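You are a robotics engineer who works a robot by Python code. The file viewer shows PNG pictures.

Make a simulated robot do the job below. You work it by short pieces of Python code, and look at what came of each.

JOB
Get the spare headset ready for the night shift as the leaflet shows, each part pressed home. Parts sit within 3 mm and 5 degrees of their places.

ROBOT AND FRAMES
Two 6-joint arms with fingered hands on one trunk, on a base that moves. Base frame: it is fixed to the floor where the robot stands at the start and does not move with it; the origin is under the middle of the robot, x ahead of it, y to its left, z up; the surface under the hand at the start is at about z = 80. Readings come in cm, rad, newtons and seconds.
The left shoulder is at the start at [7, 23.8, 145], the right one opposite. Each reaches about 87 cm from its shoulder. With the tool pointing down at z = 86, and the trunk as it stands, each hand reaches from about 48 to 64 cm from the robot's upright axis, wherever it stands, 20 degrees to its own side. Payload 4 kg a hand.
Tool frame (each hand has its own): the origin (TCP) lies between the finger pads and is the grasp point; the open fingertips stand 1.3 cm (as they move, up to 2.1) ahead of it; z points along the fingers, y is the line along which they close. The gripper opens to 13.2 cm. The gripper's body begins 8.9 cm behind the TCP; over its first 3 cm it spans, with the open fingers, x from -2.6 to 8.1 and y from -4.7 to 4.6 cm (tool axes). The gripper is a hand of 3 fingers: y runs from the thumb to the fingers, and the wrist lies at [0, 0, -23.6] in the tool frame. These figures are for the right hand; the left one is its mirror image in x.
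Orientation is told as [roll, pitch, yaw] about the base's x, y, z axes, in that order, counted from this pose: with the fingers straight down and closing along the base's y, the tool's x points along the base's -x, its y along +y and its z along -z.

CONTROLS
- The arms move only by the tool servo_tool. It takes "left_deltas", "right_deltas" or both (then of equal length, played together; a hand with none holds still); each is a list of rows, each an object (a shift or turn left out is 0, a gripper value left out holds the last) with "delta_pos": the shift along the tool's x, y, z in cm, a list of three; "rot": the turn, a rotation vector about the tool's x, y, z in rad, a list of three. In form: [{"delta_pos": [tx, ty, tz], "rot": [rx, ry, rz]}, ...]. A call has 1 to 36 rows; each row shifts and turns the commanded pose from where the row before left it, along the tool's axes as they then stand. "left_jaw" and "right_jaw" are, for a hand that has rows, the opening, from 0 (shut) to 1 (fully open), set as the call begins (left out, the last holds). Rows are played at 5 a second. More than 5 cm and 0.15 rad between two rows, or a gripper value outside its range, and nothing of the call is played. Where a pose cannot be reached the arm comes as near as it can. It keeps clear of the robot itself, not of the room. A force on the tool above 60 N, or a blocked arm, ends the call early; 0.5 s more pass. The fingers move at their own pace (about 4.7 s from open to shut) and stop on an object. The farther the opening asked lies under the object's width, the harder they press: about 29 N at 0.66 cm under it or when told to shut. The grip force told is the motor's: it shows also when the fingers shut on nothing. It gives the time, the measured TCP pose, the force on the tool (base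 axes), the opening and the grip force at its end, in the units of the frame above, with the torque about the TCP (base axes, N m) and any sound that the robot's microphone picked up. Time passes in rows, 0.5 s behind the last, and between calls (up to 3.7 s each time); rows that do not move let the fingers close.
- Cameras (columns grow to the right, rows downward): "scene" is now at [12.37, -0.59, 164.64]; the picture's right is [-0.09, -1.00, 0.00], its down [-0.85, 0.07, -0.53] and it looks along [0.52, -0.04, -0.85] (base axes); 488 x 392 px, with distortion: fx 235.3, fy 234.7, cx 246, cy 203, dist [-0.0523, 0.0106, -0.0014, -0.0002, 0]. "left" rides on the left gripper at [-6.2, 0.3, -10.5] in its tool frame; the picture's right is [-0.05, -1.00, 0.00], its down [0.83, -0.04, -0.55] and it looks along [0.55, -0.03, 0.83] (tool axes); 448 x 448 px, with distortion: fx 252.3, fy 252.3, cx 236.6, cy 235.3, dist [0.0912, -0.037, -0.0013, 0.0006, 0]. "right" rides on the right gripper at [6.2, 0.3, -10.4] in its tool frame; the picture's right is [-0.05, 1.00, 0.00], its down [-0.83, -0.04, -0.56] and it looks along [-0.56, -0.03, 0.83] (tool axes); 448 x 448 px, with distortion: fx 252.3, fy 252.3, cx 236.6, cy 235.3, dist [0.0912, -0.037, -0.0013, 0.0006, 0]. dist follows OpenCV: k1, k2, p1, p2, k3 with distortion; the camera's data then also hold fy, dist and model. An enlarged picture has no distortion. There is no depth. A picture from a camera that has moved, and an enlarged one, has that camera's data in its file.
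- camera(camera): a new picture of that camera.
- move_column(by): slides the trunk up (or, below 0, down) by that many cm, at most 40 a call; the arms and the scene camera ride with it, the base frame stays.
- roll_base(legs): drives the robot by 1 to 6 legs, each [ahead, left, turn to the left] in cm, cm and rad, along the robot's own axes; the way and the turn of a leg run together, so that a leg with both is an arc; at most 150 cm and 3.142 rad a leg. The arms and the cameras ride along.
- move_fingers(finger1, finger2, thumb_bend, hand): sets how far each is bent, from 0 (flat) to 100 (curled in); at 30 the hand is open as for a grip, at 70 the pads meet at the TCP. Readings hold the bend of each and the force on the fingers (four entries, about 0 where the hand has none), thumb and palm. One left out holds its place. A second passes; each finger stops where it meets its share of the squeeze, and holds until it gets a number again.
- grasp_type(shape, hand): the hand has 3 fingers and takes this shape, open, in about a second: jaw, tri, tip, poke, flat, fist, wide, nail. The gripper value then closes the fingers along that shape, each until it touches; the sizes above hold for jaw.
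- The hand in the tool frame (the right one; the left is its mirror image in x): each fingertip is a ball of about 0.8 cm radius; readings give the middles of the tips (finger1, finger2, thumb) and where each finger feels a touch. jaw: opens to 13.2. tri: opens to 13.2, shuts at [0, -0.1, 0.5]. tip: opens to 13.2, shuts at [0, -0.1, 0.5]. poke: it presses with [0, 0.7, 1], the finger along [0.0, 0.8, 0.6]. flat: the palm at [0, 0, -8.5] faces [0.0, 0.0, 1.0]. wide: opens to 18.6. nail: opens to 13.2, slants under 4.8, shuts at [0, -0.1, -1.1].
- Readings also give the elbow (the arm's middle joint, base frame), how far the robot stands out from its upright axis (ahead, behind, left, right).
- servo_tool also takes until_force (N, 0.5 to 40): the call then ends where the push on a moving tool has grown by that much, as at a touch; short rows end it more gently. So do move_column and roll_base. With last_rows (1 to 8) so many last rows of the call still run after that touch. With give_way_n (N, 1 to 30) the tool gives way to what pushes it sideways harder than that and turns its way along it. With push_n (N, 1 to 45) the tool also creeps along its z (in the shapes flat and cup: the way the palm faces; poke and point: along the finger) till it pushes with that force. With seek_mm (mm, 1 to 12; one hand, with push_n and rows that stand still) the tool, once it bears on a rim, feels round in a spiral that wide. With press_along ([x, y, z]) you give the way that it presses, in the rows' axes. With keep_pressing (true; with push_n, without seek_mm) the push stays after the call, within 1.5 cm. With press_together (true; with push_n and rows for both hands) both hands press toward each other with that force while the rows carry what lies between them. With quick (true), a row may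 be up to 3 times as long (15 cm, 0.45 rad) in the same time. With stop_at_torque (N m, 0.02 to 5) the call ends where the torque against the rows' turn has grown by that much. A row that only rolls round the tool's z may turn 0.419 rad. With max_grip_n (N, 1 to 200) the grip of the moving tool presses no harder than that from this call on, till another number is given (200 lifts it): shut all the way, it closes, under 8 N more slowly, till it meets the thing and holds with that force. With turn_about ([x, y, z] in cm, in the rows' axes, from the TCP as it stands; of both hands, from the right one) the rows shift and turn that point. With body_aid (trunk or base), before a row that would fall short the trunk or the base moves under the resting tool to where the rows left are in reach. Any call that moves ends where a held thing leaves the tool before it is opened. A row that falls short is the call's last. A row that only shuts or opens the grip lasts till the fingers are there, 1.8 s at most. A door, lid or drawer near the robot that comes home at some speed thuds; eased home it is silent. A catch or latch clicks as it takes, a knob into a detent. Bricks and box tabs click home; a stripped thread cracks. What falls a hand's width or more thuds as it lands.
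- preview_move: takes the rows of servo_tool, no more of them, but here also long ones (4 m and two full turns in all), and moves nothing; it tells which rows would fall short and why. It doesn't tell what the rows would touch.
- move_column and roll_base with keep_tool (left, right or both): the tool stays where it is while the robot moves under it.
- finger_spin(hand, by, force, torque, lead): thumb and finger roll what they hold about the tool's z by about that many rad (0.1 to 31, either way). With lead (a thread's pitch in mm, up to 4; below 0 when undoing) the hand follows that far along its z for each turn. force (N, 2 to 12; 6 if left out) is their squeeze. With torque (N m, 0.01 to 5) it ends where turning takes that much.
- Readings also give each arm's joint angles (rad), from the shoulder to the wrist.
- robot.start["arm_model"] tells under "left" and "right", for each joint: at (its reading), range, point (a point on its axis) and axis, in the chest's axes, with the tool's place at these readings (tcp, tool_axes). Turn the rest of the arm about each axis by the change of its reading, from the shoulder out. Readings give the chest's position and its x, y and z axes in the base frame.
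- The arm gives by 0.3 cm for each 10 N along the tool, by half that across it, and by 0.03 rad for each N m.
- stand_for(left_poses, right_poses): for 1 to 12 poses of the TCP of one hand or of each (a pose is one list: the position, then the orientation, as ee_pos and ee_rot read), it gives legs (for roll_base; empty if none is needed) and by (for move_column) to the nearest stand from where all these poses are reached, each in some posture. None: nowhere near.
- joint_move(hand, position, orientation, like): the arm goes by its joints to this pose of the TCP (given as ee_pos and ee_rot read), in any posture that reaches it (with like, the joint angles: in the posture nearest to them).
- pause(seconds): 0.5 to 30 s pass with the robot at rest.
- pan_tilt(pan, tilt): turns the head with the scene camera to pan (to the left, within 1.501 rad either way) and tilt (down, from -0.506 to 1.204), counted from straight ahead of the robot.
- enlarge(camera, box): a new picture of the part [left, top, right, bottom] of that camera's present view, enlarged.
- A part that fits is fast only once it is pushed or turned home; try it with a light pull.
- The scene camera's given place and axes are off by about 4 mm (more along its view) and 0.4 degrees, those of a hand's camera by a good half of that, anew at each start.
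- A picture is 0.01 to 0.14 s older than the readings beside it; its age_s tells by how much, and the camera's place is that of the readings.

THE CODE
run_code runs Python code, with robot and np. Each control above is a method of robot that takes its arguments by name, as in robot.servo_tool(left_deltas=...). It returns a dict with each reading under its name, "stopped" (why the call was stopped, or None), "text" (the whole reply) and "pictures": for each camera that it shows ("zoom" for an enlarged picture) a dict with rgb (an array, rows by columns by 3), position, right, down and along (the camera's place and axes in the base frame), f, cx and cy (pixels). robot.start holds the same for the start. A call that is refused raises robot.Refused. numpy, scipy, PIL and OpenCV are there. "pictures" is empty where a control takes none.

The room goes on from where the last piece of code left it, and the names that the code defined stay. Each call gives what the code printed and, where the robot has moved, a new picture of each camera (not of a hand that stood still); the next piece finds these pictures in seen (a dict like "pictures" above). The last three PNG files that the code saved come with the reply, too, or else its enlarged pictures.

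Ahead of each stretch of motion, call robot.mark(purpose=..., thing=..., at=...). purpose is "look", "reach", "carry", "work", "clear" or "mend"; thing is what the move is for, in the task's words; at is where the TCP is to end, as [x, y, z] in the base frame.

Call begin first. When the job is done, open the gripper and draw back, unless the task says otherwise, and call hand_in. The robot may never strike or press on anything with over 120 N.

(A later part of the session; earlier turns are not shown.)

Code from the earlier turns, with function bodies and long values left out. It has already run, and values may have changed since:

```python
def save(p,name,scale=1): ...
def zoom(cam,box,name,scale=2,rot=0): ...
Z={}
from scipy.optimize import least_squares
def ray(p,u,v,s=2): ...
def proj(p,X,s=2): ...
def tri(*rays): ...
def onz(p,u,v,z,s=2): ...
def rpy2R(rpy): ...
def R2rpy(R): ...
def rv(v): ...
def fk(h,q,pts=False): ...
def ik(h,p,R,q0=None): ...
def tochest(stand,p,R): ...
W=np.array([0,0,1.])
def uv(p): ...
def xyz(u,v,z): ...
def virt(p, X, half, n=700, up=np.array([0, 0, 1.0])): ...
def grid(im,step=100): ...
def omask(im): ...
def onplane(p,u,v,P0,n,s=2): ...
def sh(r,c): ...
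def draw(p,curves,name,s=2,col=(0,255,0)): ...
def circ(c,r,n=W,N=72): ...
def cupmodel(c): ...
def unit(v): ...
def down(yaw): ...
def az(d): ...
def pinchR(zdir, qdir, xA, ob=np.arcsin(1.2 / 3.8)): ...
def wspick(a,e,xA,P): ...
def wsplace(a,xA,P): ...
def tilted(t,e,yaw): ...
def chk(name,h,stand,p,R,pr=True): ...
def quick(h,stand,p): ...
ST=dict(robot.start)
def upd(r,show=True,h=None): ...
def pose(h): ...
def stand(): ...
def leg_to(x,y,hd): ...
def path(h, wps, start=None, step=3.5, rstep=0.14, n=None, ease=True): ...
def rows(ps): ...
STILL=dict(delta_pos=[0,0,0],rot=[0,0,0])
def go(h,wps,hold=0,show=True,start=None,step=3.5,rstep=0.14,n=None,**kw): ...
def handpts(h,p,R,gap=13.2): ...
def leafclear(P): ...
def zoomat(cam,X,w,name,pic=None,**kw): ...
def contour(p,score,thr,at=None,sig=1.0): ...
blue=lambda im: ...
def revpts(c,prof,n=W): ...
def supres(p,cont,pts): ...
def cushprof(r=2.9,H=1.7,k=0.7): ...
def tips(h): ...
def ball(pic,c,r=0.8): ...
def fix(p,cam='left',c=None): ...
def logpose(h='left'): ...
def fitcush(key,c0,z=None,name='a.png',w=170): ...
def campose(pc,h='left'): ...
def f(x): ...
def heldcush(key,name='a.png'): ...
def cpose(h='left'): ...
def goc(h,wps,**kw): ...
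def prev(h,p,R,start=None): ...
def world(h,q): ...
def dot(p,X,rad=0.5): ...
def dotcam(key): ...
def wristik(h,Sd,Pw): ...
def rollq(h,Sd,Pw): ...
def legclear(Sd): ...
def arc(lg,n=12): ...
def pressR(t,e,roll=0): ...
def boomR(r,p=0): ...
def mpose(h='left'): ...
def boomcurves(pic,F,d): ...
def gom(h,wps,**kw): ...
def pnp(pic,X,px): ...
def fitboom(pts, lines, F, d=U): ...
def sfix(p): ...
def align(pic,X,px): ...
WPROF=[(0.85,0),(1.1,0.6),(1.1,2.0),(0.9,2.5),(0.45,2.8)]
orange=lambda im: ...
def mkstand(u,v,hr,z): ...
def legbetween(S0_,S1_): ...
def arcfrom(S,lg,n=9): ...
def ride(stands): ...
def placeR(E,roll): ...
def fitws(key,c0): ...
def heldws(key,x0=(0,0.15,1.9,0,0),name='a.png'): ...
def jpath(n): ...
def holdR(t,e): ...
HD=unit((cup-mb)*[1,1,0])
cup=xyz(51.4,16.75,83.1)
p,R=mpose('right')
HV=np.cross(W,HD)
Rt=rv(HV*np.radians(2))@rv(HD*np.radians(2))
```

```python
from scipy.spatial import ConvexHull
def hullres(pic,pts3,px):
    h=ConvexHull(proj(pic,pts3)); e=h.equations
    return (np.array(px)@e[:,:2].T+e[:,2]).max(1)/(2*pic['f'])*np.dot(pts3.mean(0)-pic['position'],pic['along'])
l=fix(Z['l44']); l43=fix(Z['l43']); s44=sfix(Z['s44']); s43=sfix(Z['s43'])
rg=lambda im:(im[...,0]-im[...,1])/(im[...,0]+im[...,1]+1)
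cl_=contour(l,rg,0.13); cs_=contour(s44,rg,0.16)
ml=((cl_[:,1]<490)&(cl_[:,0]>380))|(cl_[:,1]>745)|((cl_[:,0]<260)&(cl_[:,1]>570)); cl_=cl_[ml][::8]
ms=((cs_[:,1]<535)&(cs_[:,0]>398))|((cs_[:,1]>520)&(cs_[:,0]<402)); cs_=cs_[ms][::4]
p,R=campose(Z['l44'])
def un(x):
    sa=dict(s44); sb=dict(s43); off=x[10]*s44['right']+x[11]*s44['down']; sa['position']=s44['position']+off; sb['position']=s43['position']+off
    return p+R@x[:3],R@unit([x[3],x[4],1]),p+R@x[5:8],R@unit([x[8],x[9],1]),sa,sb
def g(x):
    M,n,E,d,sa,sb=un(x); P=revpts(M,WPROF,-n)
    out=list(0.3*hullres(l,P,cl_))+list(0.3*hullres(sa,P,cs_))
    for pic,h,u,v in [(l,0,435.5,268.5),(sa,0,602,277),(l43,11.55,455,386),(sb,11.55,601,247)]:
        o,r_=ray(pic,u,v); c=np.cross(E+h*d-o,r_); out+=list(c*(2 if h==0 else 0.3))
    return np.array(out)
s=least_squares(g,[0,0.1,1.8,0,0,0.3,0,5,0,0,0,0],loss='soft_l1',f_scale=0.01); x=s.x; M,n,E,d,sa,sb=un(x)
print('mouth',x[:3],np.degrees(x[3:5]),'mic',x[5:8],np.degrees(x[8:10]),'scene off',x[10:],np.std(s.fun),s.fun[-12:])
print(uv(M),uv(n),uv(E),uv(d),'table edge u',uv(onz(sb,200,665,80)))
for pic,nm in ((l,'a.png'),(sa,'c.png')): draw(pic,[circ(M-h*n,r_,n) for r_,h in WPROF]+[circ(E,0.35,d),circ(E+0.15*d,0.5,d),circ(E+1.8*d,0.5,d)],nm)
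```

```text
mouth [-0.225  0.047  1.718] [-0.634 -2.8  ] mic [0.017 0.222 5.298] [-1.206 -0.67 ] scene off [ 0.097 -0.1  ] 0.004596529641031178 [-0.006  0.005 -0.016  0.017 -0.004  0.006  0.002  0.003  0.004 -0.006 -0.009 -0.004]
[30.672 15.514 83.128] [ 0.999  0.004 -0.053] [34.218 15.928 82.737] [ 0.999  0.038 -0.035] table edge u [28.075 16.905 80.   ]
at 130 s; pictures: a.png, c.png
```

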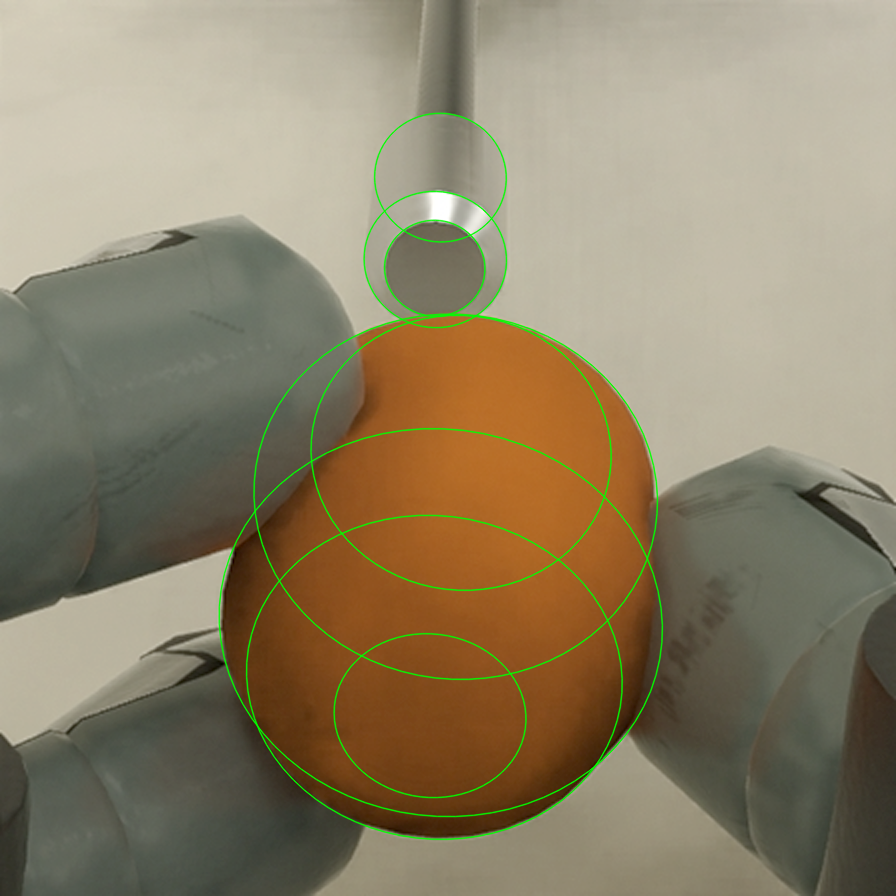

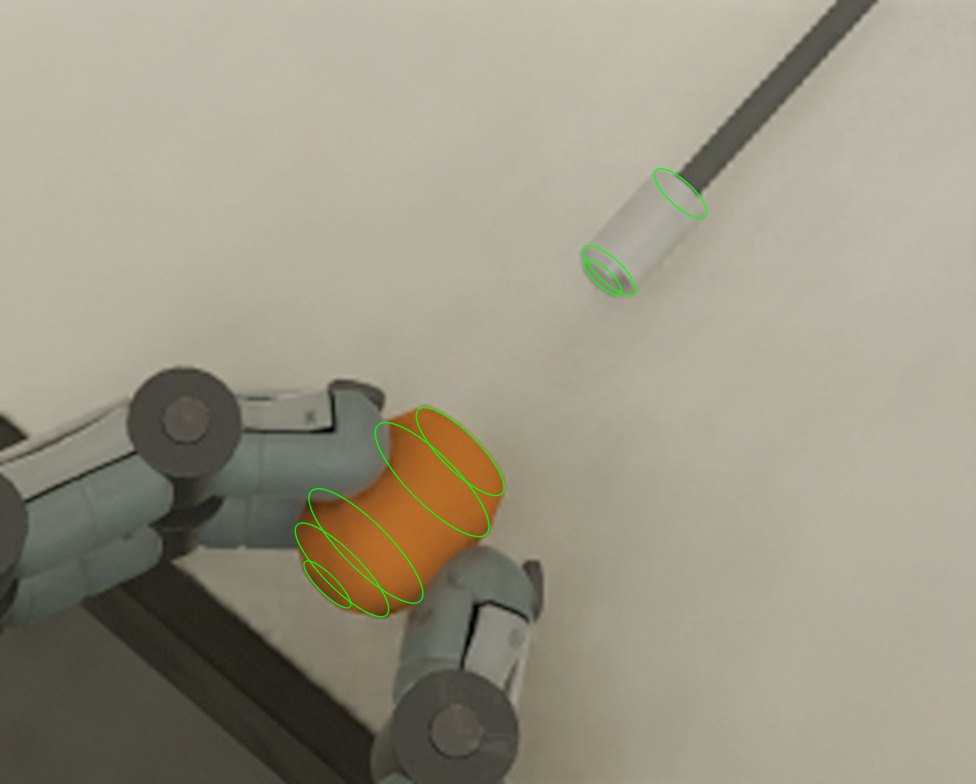

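```python
Rn=rv(np.cross(n,d))@R; pn=E-0.4*d-Rn@x[:3]; WX=x.copy()
robot.mark(purpose="carry",thing="windscreen",at=list(map(float,pn)))
ps=path('left',[(pn-1.2*d,Rn),(pn,Rn)],start=(p,R),step=0.8)
r=upd(robot.servo_tool(left_deltas=rows(ps)),h='left')
Z['l45']=zoom('left',[187,146,283,242],'a.png'); Z['l45w']=zoom('left',[160,65,310,215],'b.png')
Z['s45']=zoomat('scene',xyz(32.3,15.7,82.8),40,'c.png')
# where the boom should appear if the hand went exactly as commanded
def moved(pic):
    q=dict(pic); D=Rn@R.T; q['position']=pn+D@(l['position']-p)
    for k in('right','down','along'): q[k]=D@l[k]
    return q
Fb=E+14.0*d
for k,nm in (('l45','a.png'),('l45w','b.png')):
    q_=moved(Z[k]); draw(q_,boomcurves(q_,Fb,d)+[circ(E+11.55*d,0.27,d)],nm)
```

```text
time_s: 131.4
left_ee_pos: [35.28, 3.61, 82.48]
left_ee_rot: [1.404, -1.361, -1.674]
left_wrist_force: [-0.9, -0.3, 0.2]
left_moment: [-0.01, 0.0, 0.01]
left_finger_gap: 1.33
left_grip_force: 11.3
left_bend: [66.0, 67.0, 66.0]
left_finger forces: [5.6, 4.4, 0.0, 0.0, 9.6, 0.1]
left_fingertips: [[-1.17, 1.36, 0.47], [1.23, 1.32, 0.54], [0.01, -1.48, 0.32]]
left_touch: [[-0.8, 1.01, 0.37], [0.66, 0.86, 0.46], [-0.07, -0.95, 0.33]]
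left_joint angles: [-0.222, -0.087, 0.0, 0.981, 2.456, -0.857, -1.401]
left joints allow a turn about the tool's z of: [1.571, -4.363]
robot x, y, heading: [-5.38, -13.69, 0.217]
stopped: None
at 131 s; pictures: scene, left, c.png, a.png, b.png
```

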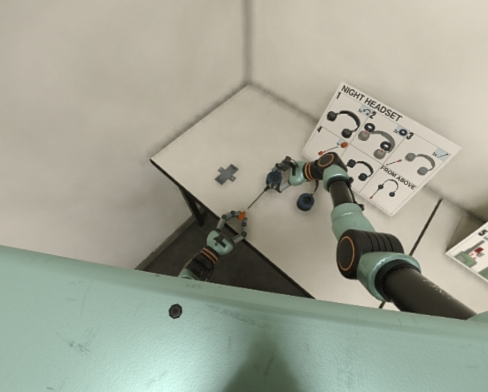

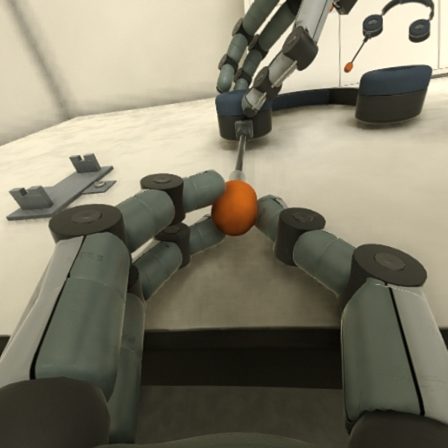

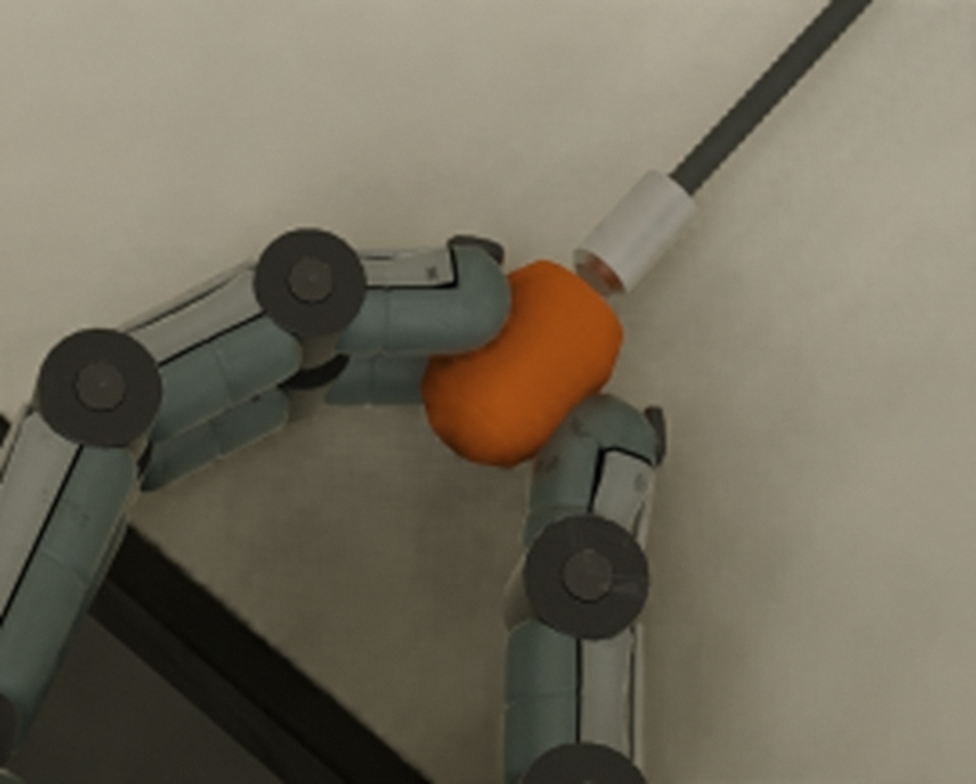

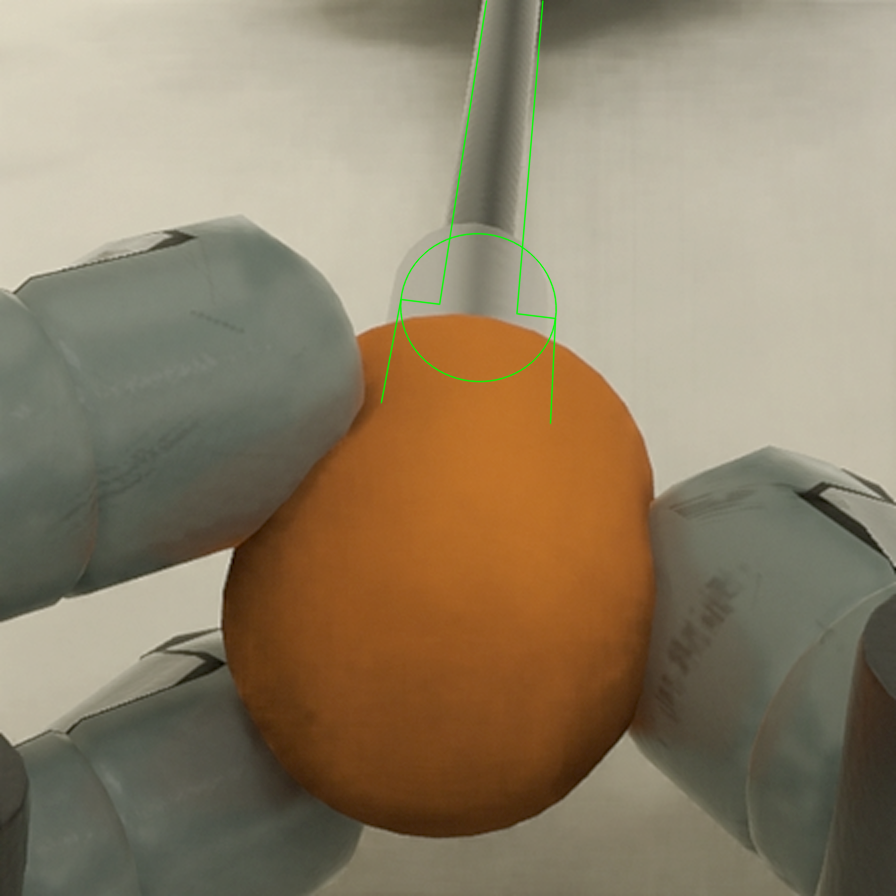

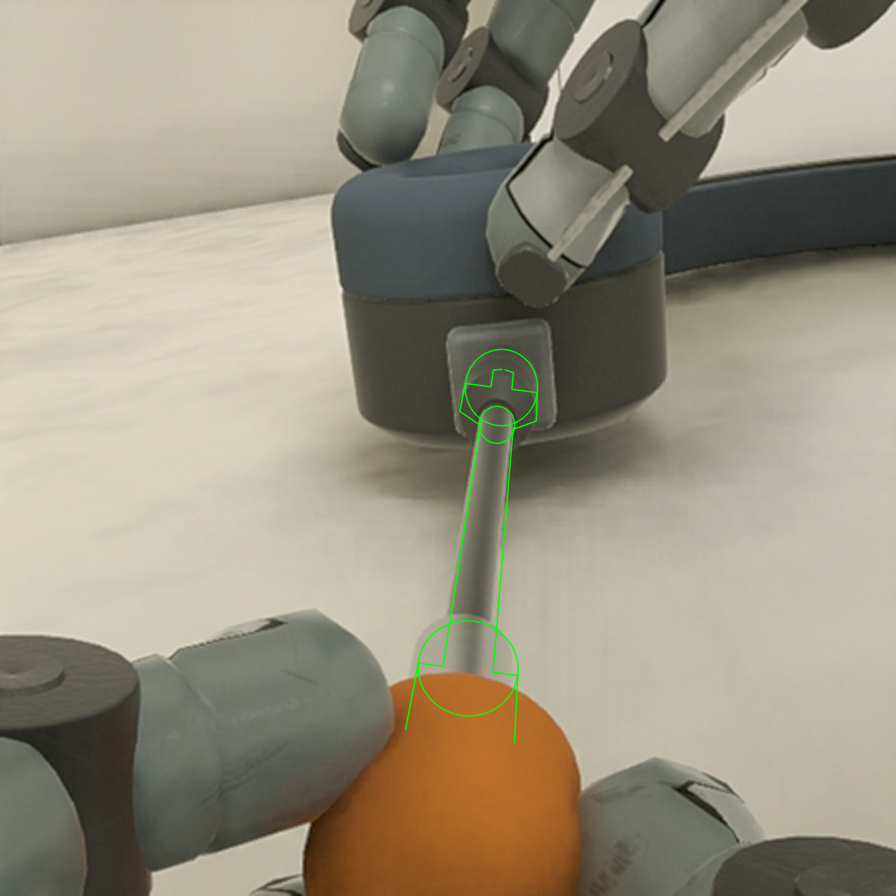

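```python
print(Rn,pn,d,E, Rn.T@d)
print({k:v for k,v in ST.items() if k not in('pictures','text','arm_model')})
zoom('left',[187,146,283,242],'a.png');zoom('left',[160,65,310,215],'b.png');zoomat('scene',xyz(32.3,15.7,82.8),40,'c.png')
```

```text
[[ 0.022  0.266  0.964]
 [ 0.213  0.941 -0.265]
 [-0.977  0.211 -0.036]] [35.581  3.585 82.583] [ 0.949 -0.313 -0.035] [37.624  3.001 82.737] [-0.011 -0.049  0.999]
{'stopped': None, 'time_s': 131.4, 'left_ee_pos': [35.28, 3.61, 82.48], 'left_ee_rot': [1.404, -1.361, -1.674], 'left_wrist_force': [-0.9, -0.3, 0.2], 'left_moment': [-0.01, 0.0, 0.01], 'left_finger_gap': 1.33, 'left_grip_force': 11.3, 'left_shape': 'jaw', 'left_bend': [66.0, 67.0, 66.0], 'left_finger forces': [5.6, 4.4, 0.0, 0.0, 9.6, 0.1], 'left_fingertips': [[-1.17, 1.36, 0.47], [1.23, 1.32, 0.54], [0.01, -1.48, 0.32]], 'left_joint angles': [-0.222, -0.087, 0.0, 0.981, 2.456, -0.857, -1.401], 'left_elbow': [-7.38, 7.48, 108.25], 'right_ee_pos': [53.86, -2.43, 85.06], 'right_ee_rot': [0.159, 0.761, -1.437], 'right_wrist_force': [-0.6, 0.3, -1.1], 'right_moment': [0.0, -0.09, -0.02], 'right_finger_gap': 4.7, 'right_grip_force': 20.1, 'right_shape': 'jaw', 'right_bend': [59.0, 54.0, 56.0], 'right_finger forces': [7.0, 11.8, 0.0, 0.0, 17.0, 0.0], 'right_fingertips': [[1.16, 2.78, 0.35], [-1.16, 3.46, 0.51], [-0.02, -3.17, 0.48]], 'right_joint angles': [0.541, -0.108, 0.0, 0.726, 0.721, -1.082, -0.103], 'right_elbow': [24.32, -27.75, 114.26], 'trunk travel left (down, up)': [-84.6, 9.4], 'robot x, y, heading': [-5.38, -13.69, 0.217], 'stands out': [66.0, 24.3, 29.7, 29.8], 'chest position': [-5.14, -13.71, 139.93], 'chest axes': [[0.9765, 0.2154, -0.0021], [-0.2154, 0.9765, 0.0], [0.0021, 0.0005, 1.0]], 'head pan, tilt': [0.152, 1.098], 'left_touch': [[-0.8, 1.01, 0.37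], [0.66, 0.86, 0.46], [-0.07, -0.95, 0.33]], "left joints allow a turn about the tool's z of": [1.571, -4.363], 'a touch in row 10; it went on from row 12': '', 'left_mean force': [0.51, 0.06, -0.35], 'right_mean force': [0.15, 0.22, -0.81], 'left hand out of reach, approached as far as the arm can': "row 1 (row 1: the arm would meet the robot's body; short by 0.4 cm and 0.0 rad)", 'heard': 'snap', 'stopped in row 15 (left hand)': "the force on the tool changed by as much as was asked; the commanded pose now lies on the row's line, as far along as the tool got", "right joints allow a turn about the tool's z of": [2.967, -2.793], 'stopped in row 3 (left hand)': "the force on the tool changed by as much as was asked; the commanded pose now lies on the row's line, as far along as the tool got", 'right_still pressing with': 18, 'right_touch': [[0.68, 2.6, 1.18], [-1.03, 2.86, 0.53], [0.02, -2.65, 0.48]]}
at 131 s; pictures: a.png, b.png, c.png
```

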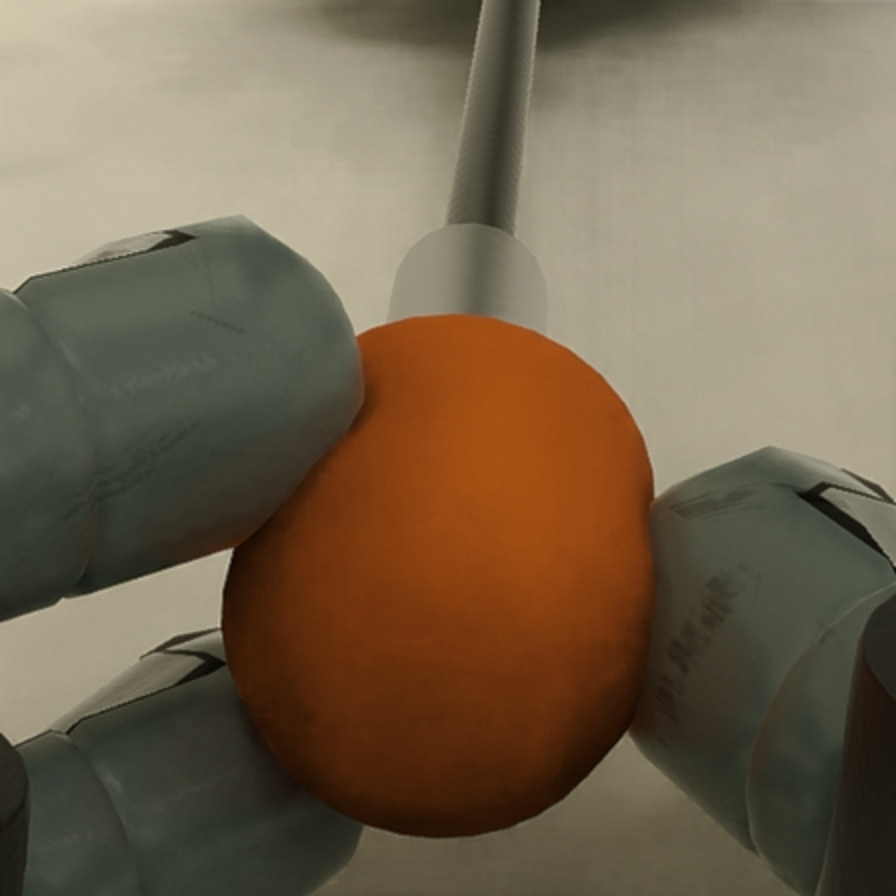

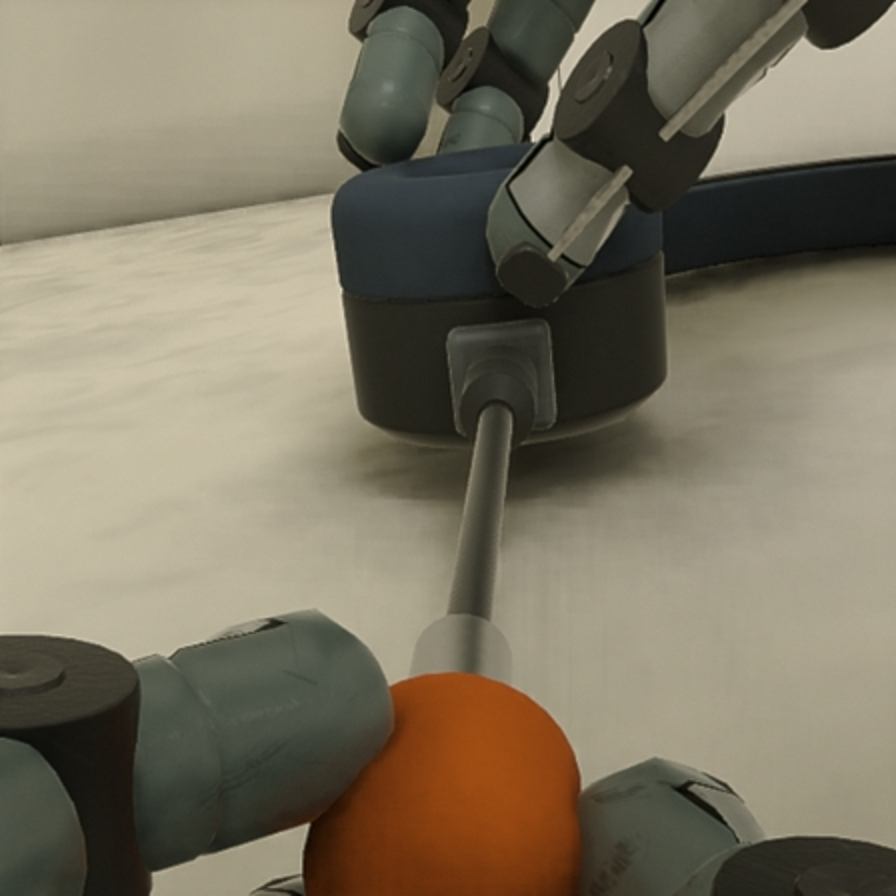

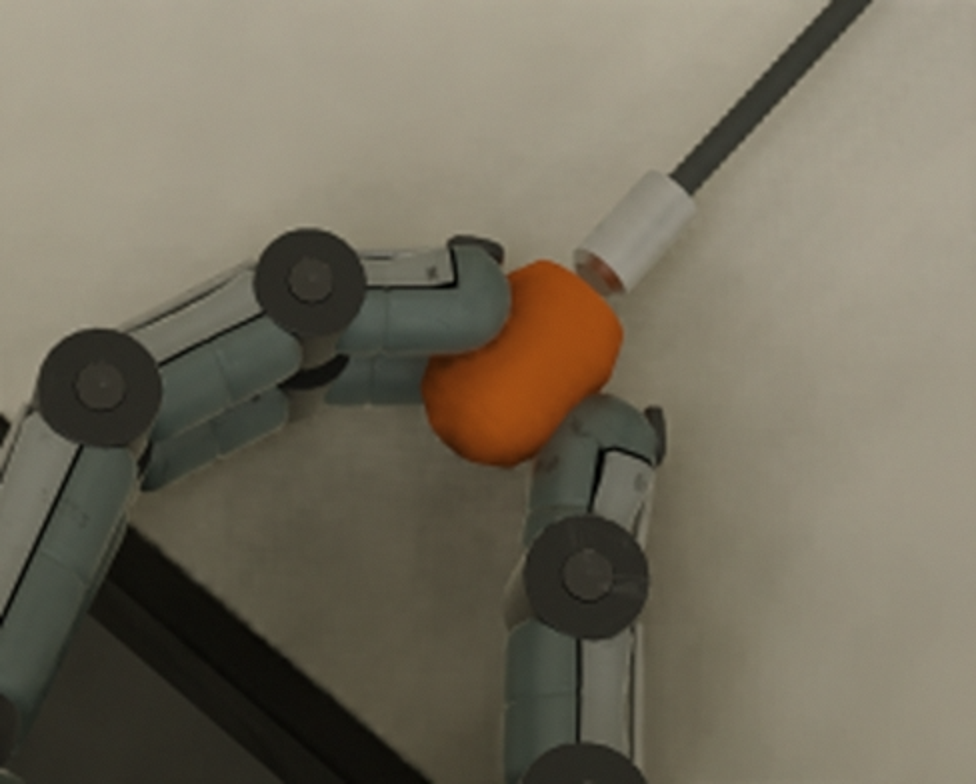

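```python
pL,RL=mpose('left')
robot.mark(purpose="work",thing="windscreen",at=[float(x) for x in pL+2.5*d])
dt=RL.T@d; print(dt)
rs=[dict(delta_pos=[float(x) for x in 0.14*dt+(np.array([-0.025,0.015,0]) if i<2 else 0)]) for i in range(9)]
ST.pop('heard',None)
r=upd(robot.servo_tool(left_deltas=rs,until_force=5))
print((pose('left')[0]-pL)@d)
pL0=pL
zoom('left',[187,146,283,242],'a.png');zoom('left',[160,65,310,215],'b.png');zoomat('scene',xyz(33.3,15.7,82.8),40,'c.png')
```

```text
[-0.01  -0.05   0.999]
time_s: 133.6
left_ee_pos: [36.75, 3.18, 82.45]
left_ee_rot: [1.404, -1.361, -1.674]
left_wrist_force: [-0.2, 0.0, 0.8]
left_moment: [-0.01, -0.02, 0.0]
left_finger_gap: 1.33
left_grip_force: 11.5
left_bend: [66.0, 67.0, 66.0]
left_finger forces: [5.7, 4.4, 0.0, 0.0, 9.7, 0.0]
left_fingertips: [[-1.17, 1.36, 0.47], [1.23, 1.32, 0.54], [0.01, -1.48, 0.32]]
left_touch: [[-0.8, 0.99, 0.39], [0.72, 0.88, 0.47], [0.0, -0.95, 0.27]]
left_joint angles: [-0.188, -0.101, 0.0, 0.955, 2.45, -0.845, -1.407]
right_ee_pos: [53.85, -2.43, 85.06]
right_ee_rot: [0.159, 0.761, -1.437]
right_wrist_force: [0.1, -0.3, 0.1]
right_moment: [0.01, -0.04, 0.01]
right_finger_gap: 4.7
right_grip_force: 19.9
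right_bend: [59.0, 54.0, 56.0]
right_finger forces: [7.0, 11.8, 0.1, 0.0, 17.2, 0.0]
right_fingertips: [[1.16, 2.58, 0.41], [-1.16, 3.46, 0.51], [-0.02, -3.17, 0.48]]
right_touch: [[0.65, 2.65, 1.12], [-1.07, 2.9, 0.44], [-0.03, -2.66, 0.48]]
right_joint angles: [0.541, -0.108, 0.0, 0.726, 0.721, -1.082, -0.101]
left joints allow a turn about the tool's z of: [1.571, -4.363]
robot x, y, heading: [-5.38, -13.69, 0.217]
stopped: None
1.4090053181594349
at 134 s; pictures: scene, left, a.png, b.png, c.png
```

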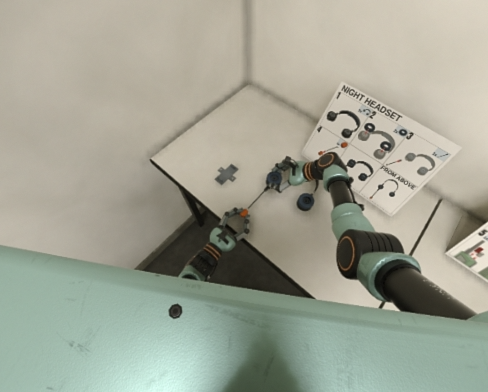

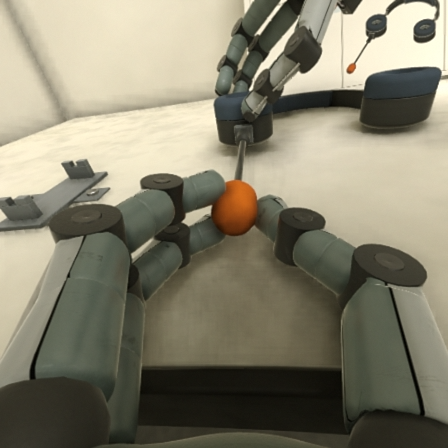

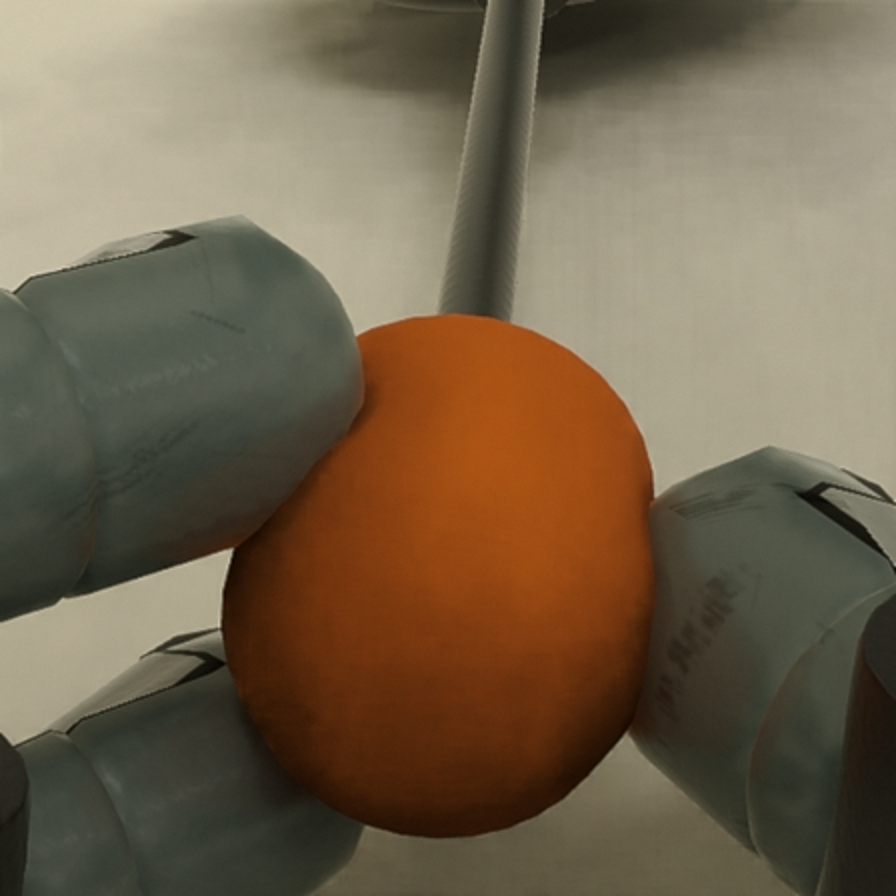

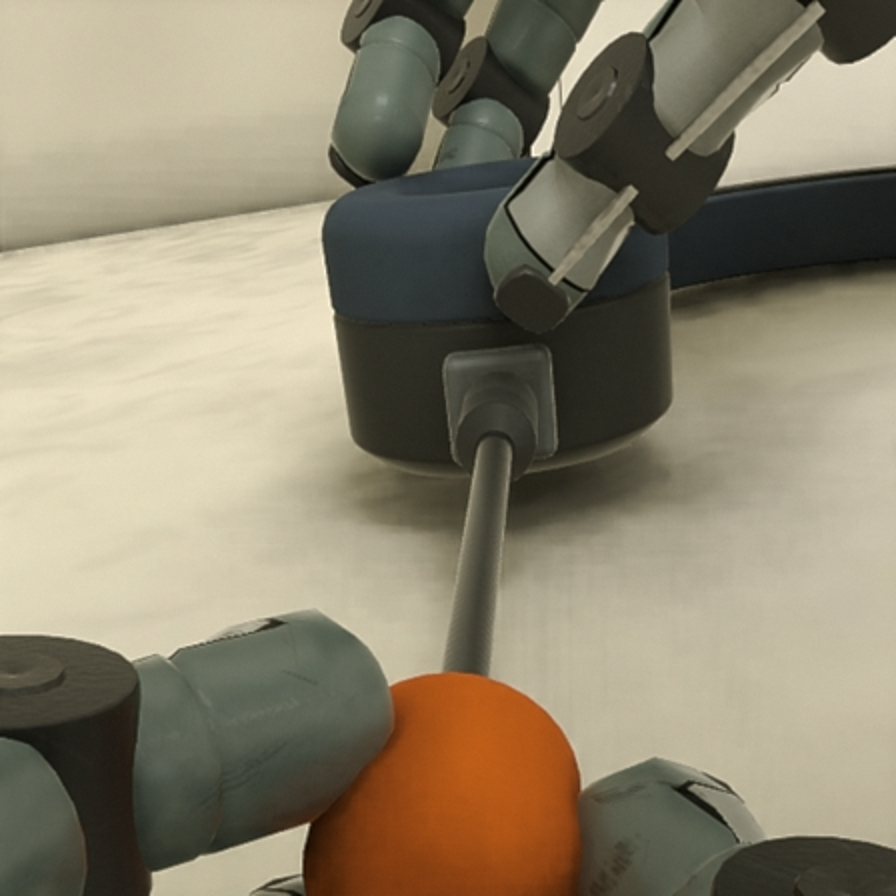

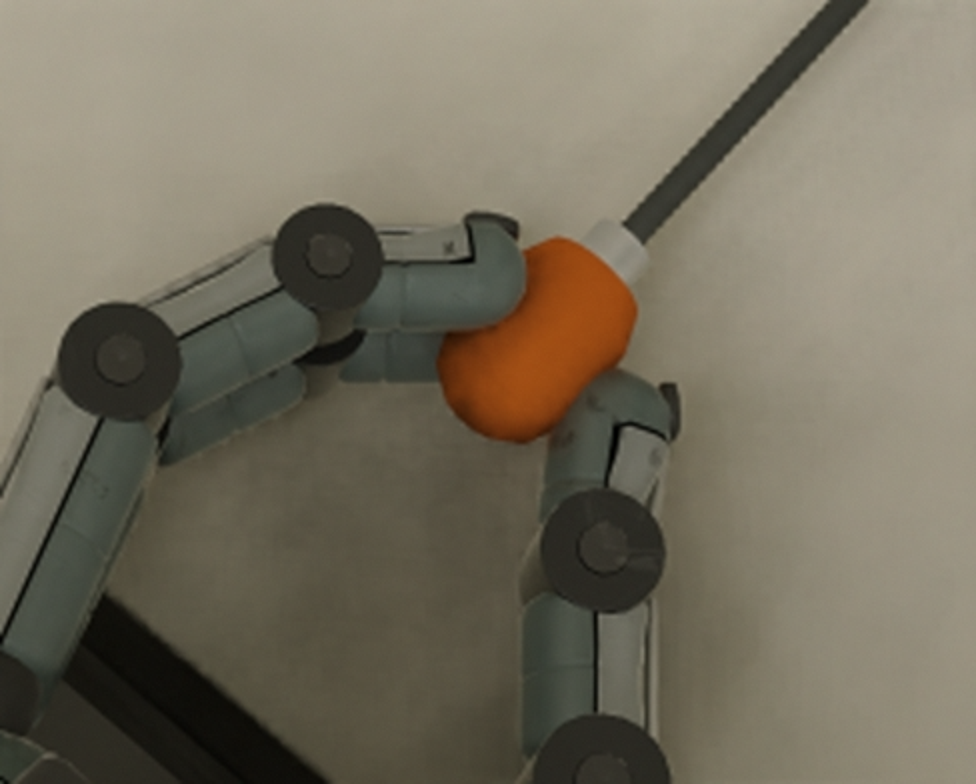

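```python
rs=[dict(delta_pos=[float(x) for x in s*dt]) for s in [0.14]*5+[0.11]*13]
r=upd(robot.servo_tool(left_deltas=rs,until_force=9))
print((pose('left')[0]-pL0)@d)
zoom('left',[187,146,283,242],'a.png');zoom('left',[160,65,310,215],'b.png');zoomat('scene',xyz(33.3,15.7,82.8),40,'c.png')
```

```text
time_s: 137.9
left_ee_pos: [38.04, 2.59, 82.35]
left_ee_rot: [1.381, -1.36, -1.654]
left_wrist_force: [-2.3, 1.6, 0.5]
left_moment: [-0.01, 0.04, -0.03]
left_finger_gap: 1.39
left_grip_force: 10.4
left_bend: [67.0, 67.0, 66.0]
left_finger forces: [6.6, 4.9, 0.1, 0.0, 10.4, 0.0]
left_fingertips: [[-1.22, 1.36, 0.42], [1.23, 1.32, 0.54], [0.01, -1.48, 0.32]]
left_touch: [[-0.82, 1.0, 0.45], [0.69, 0.91, 0.45], [-0.11, -0.92, 0.4]]
left_joint angles: [-0.152, -0.115, 0.0, 0.918, 2.445, -0.833, -1.417]
right_ee_pos: [54.27, -2.9, 84.95]
right_ee_rot: [0.178, 0.754, -1.425]
right_wrist_force: [2.3, -0.3, -1.6]
right_moment: [-0.01, -0.09, 0.05]
right_finger_gap: 4.66
right_grip_force: 19.0
right_bend: [58.0, 53.0, 56.0]
right_finger forces: [8.1, 11.6, 0.0, 0.0, 15.4, 0.1]
right_fingertips: [[1.24, 2.68, 0.44], [-1.17, 3.59, 0.62], [0.05, -3.08, 0.44]]
right_touch: [[0.75, 2.69, 1.21], [-1.13, 3.07, 0.5], [-0.02, -2.52, 0.56]]
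right_joint angles: [0.546, -0.105, 0.0, 0.721, 0.724, -1.073, -0.113]
left joints allow a turn about the tool's z of: [1.571, -4.363]
robot x, y, heading: [-5.38, -13.69, 0.217]
heard: snap
stopped in row 18 (left hand): the force on the tool changed by as much as was asked; the commanded pose now lies on the row's line, as far along as the tool got
stopped: stopped in row 18 (left hand): the force on the tool changed by as much as was asked; the commanded pose now lies on the row's line, as far along as the tool got
2.821476336013872
at 138 s; pictures: scene, right, left, a.png, b.png, c.png
```

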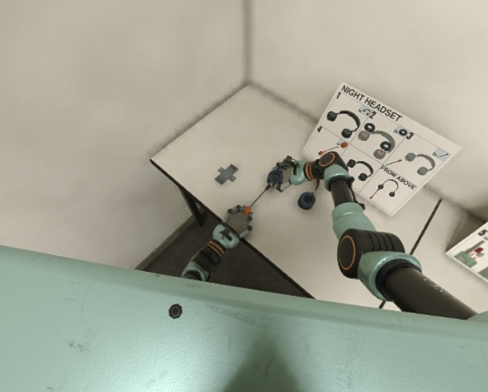

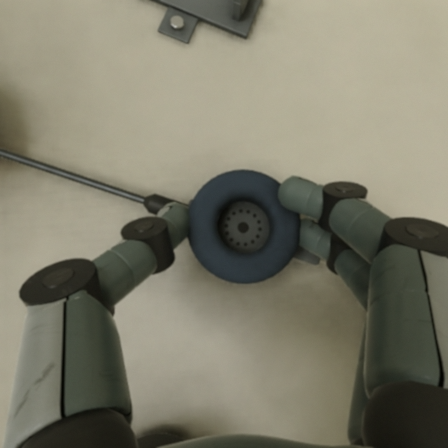

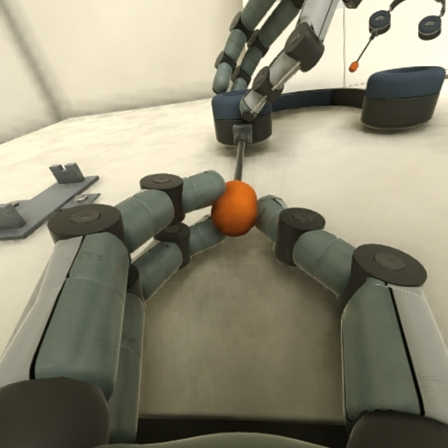

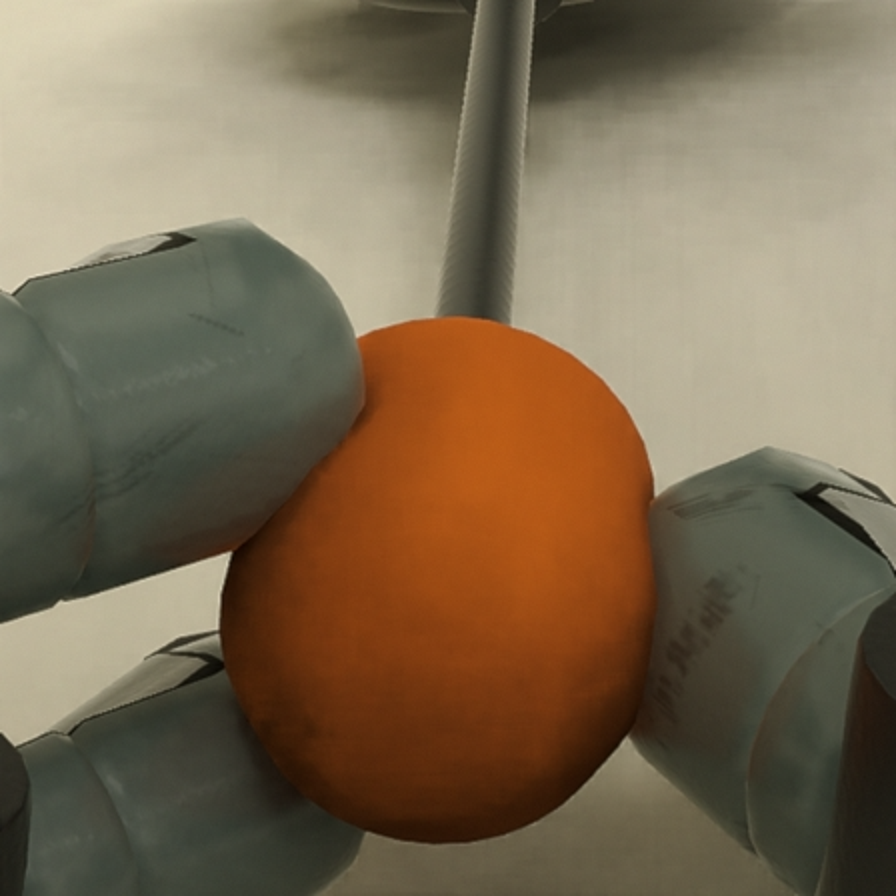

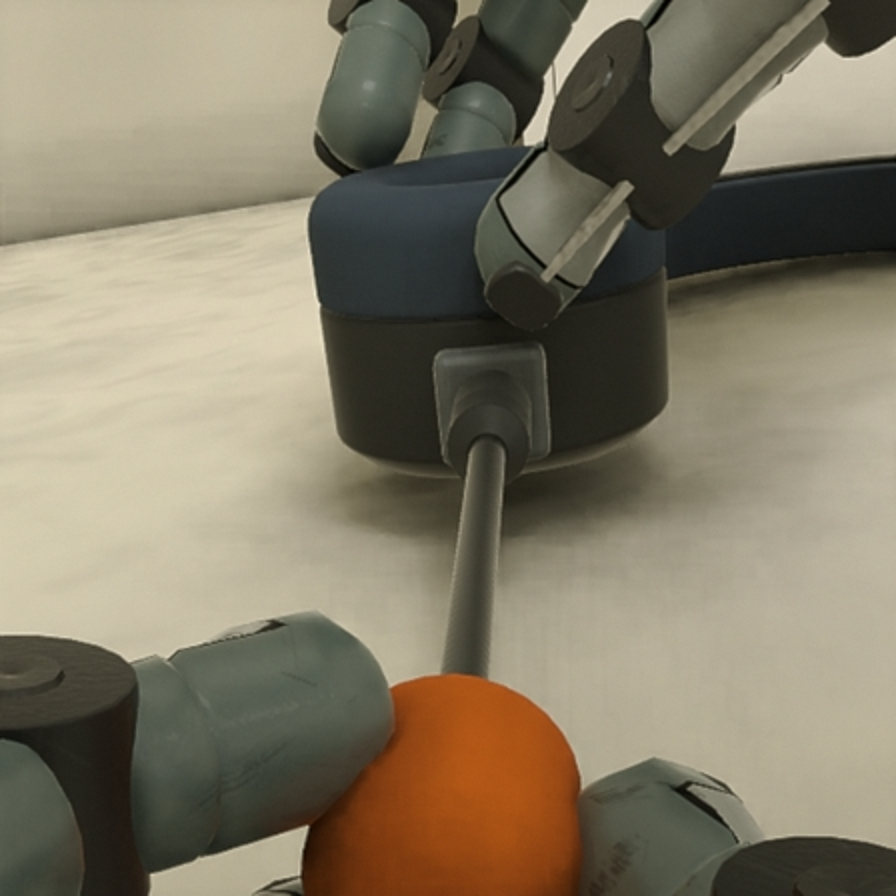

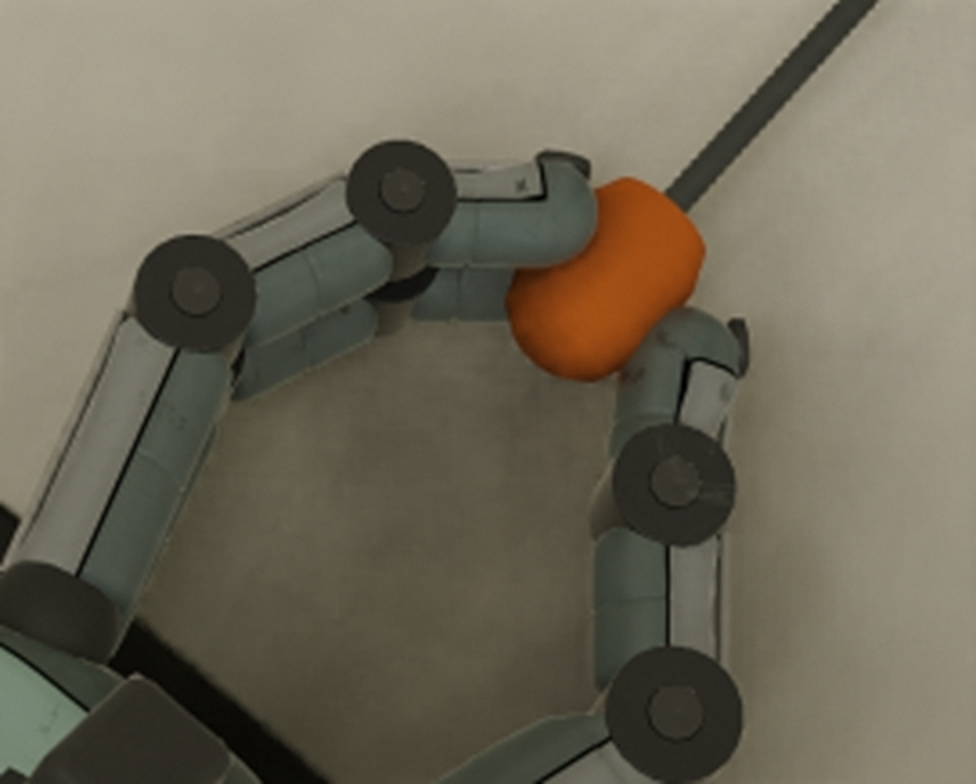

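```python
pL1=pose('left')[0]
robot.mark(purpose="work",thing="windscreen (light pull check)",at=[float(x) for x in pL1-0.9*d])
ST.pop('heard',None)
rs=[dict(delta_pos=[float(x) for x in -s*dt]) for s in [0.12]*4+[0.08]*7]
r=upd(robot.servo_tool(left_deltas=rs+[STILL]*3 if isinstance(STILL,dict) else rs+STILL*3,until_force=5))
print((pose('left')[0]-pL0)@d)
zoom('left',[160,65,310,215],'b.png');zoomat('scene',xyz(33.3,15.7,82.8),40,'c.png')
```

```text
time_s: 140.8
left_ee_pos: [37.31, 3.02, 82.41]
left_ee_rot: [1.381, -1.36, -1.654]
left_wrist_force: [-0.5, 0.0, 0.9]
left_mean force: [-0.26, 0.05, -0.21]
left_moment: [-0.01, 0.0, 0.02]
left_finger_gap: 1.38
left_grip_force: 10.8
left_bend: [66.0, 67.0, 66.0]
left_finger forces: [5.8, 5.4, 0.0, 0.0, 10.4, 0.1]
left_fingertips: [[-1.25, 1.48, 0.51], [1.23, 1.32, 0.54], [0.02, -1.58, 0.28]]
left_touch: [[-0.88, 1.01, 0.41], [0.68, 0.89, 0.55], [-0.03, -0.79, 0.32]]
left_joint angles: [-0.176, -0.106, 0.0, 0.946, 2.443, -0.834, -1.407]
right_ee_pos: [54.31, -2.81, 85.18]
right_ee_rot: [0.173, 0.756, -1.425]
right_wrist_force: [0.7, -0.4, -0.7]
right_mean force: [0.37, -0.26, -0.9]
right_moment: [0.0, -0.05, 0.05]
right_finger_gap: 4.66
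right_grip_force: 18.3
right_bend: [59.0, 54.0, 56.0]
right_finger forces: [8.6, 11.6, 0.0, 0.0, 17.1, 0.0]
right_fingertips: [[1.17, 2.64, 0.36], [-1.18, 3.38, 0.42], [0.01, -3.22, 0.36]]
right_touch: [[0.62, 2.53, 1.15], [-1.05, 2.93, 0.48], [-0.01, -2.74, 0.52]]
right_joint angles: [0.545, -0.105, 0.0, 0.724, 0.721, -1.079, -0.108]
left joints allow a turn about the tool's z of: [1.571, -4.363]
robot x, y, heading: [-5.38, -13.69, 0.217]
heard: pop
stopped: None
1.9919993840273593
at 141 s; pictures: scene, left, b.png, c.png
```

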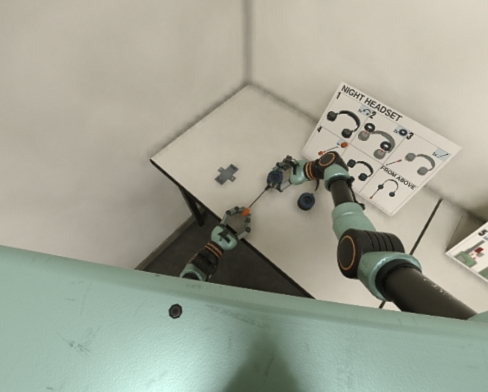

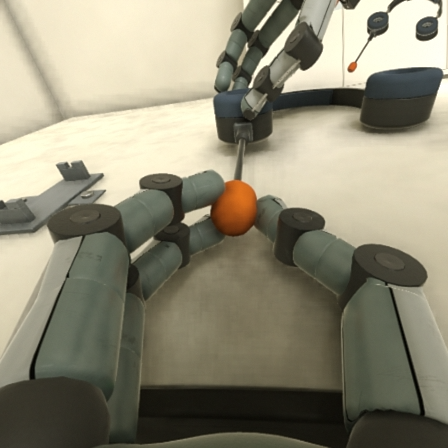

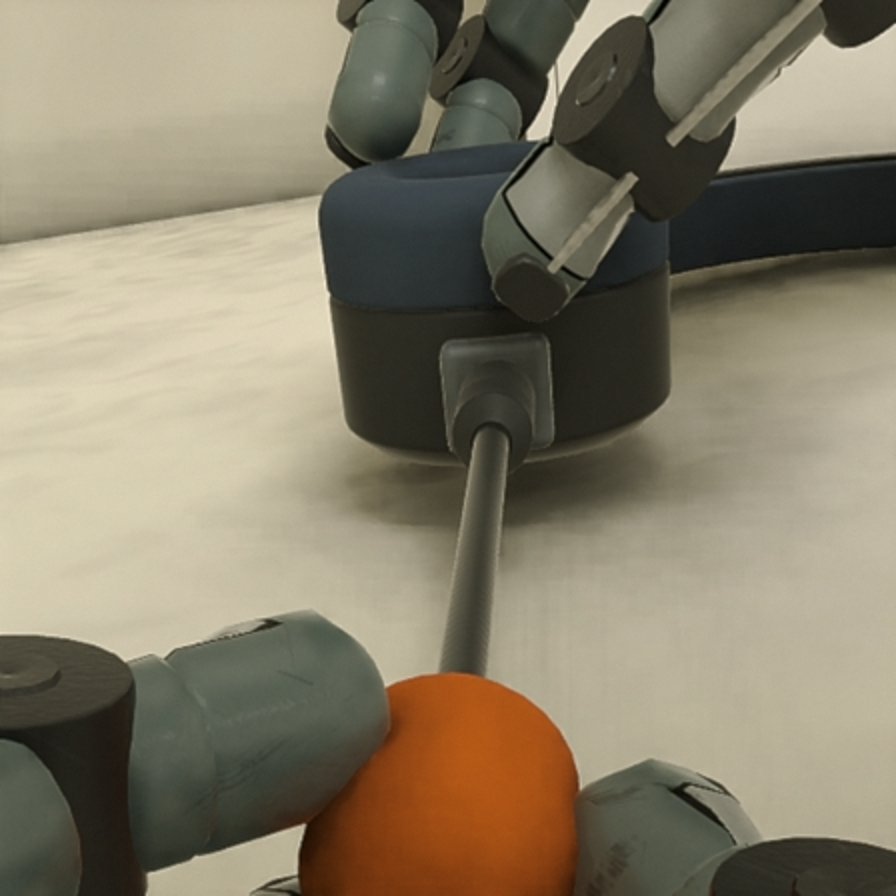

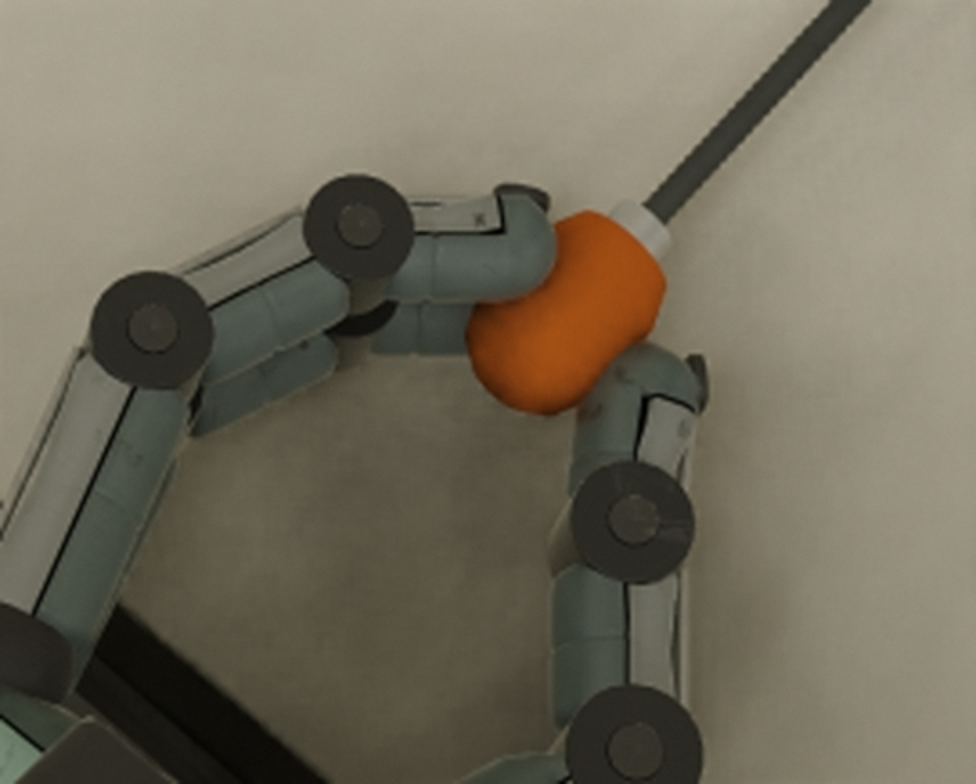

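```python
zoom('right',[125,170,215,260],'a.png'); zoomat('scene',xyz(47,16.5,82.5),40,'b.png'); zoom('left',[215,105,275,165],'c.png')
```

```text
at 141 s; pictures: a.png, b.png, c.png
```

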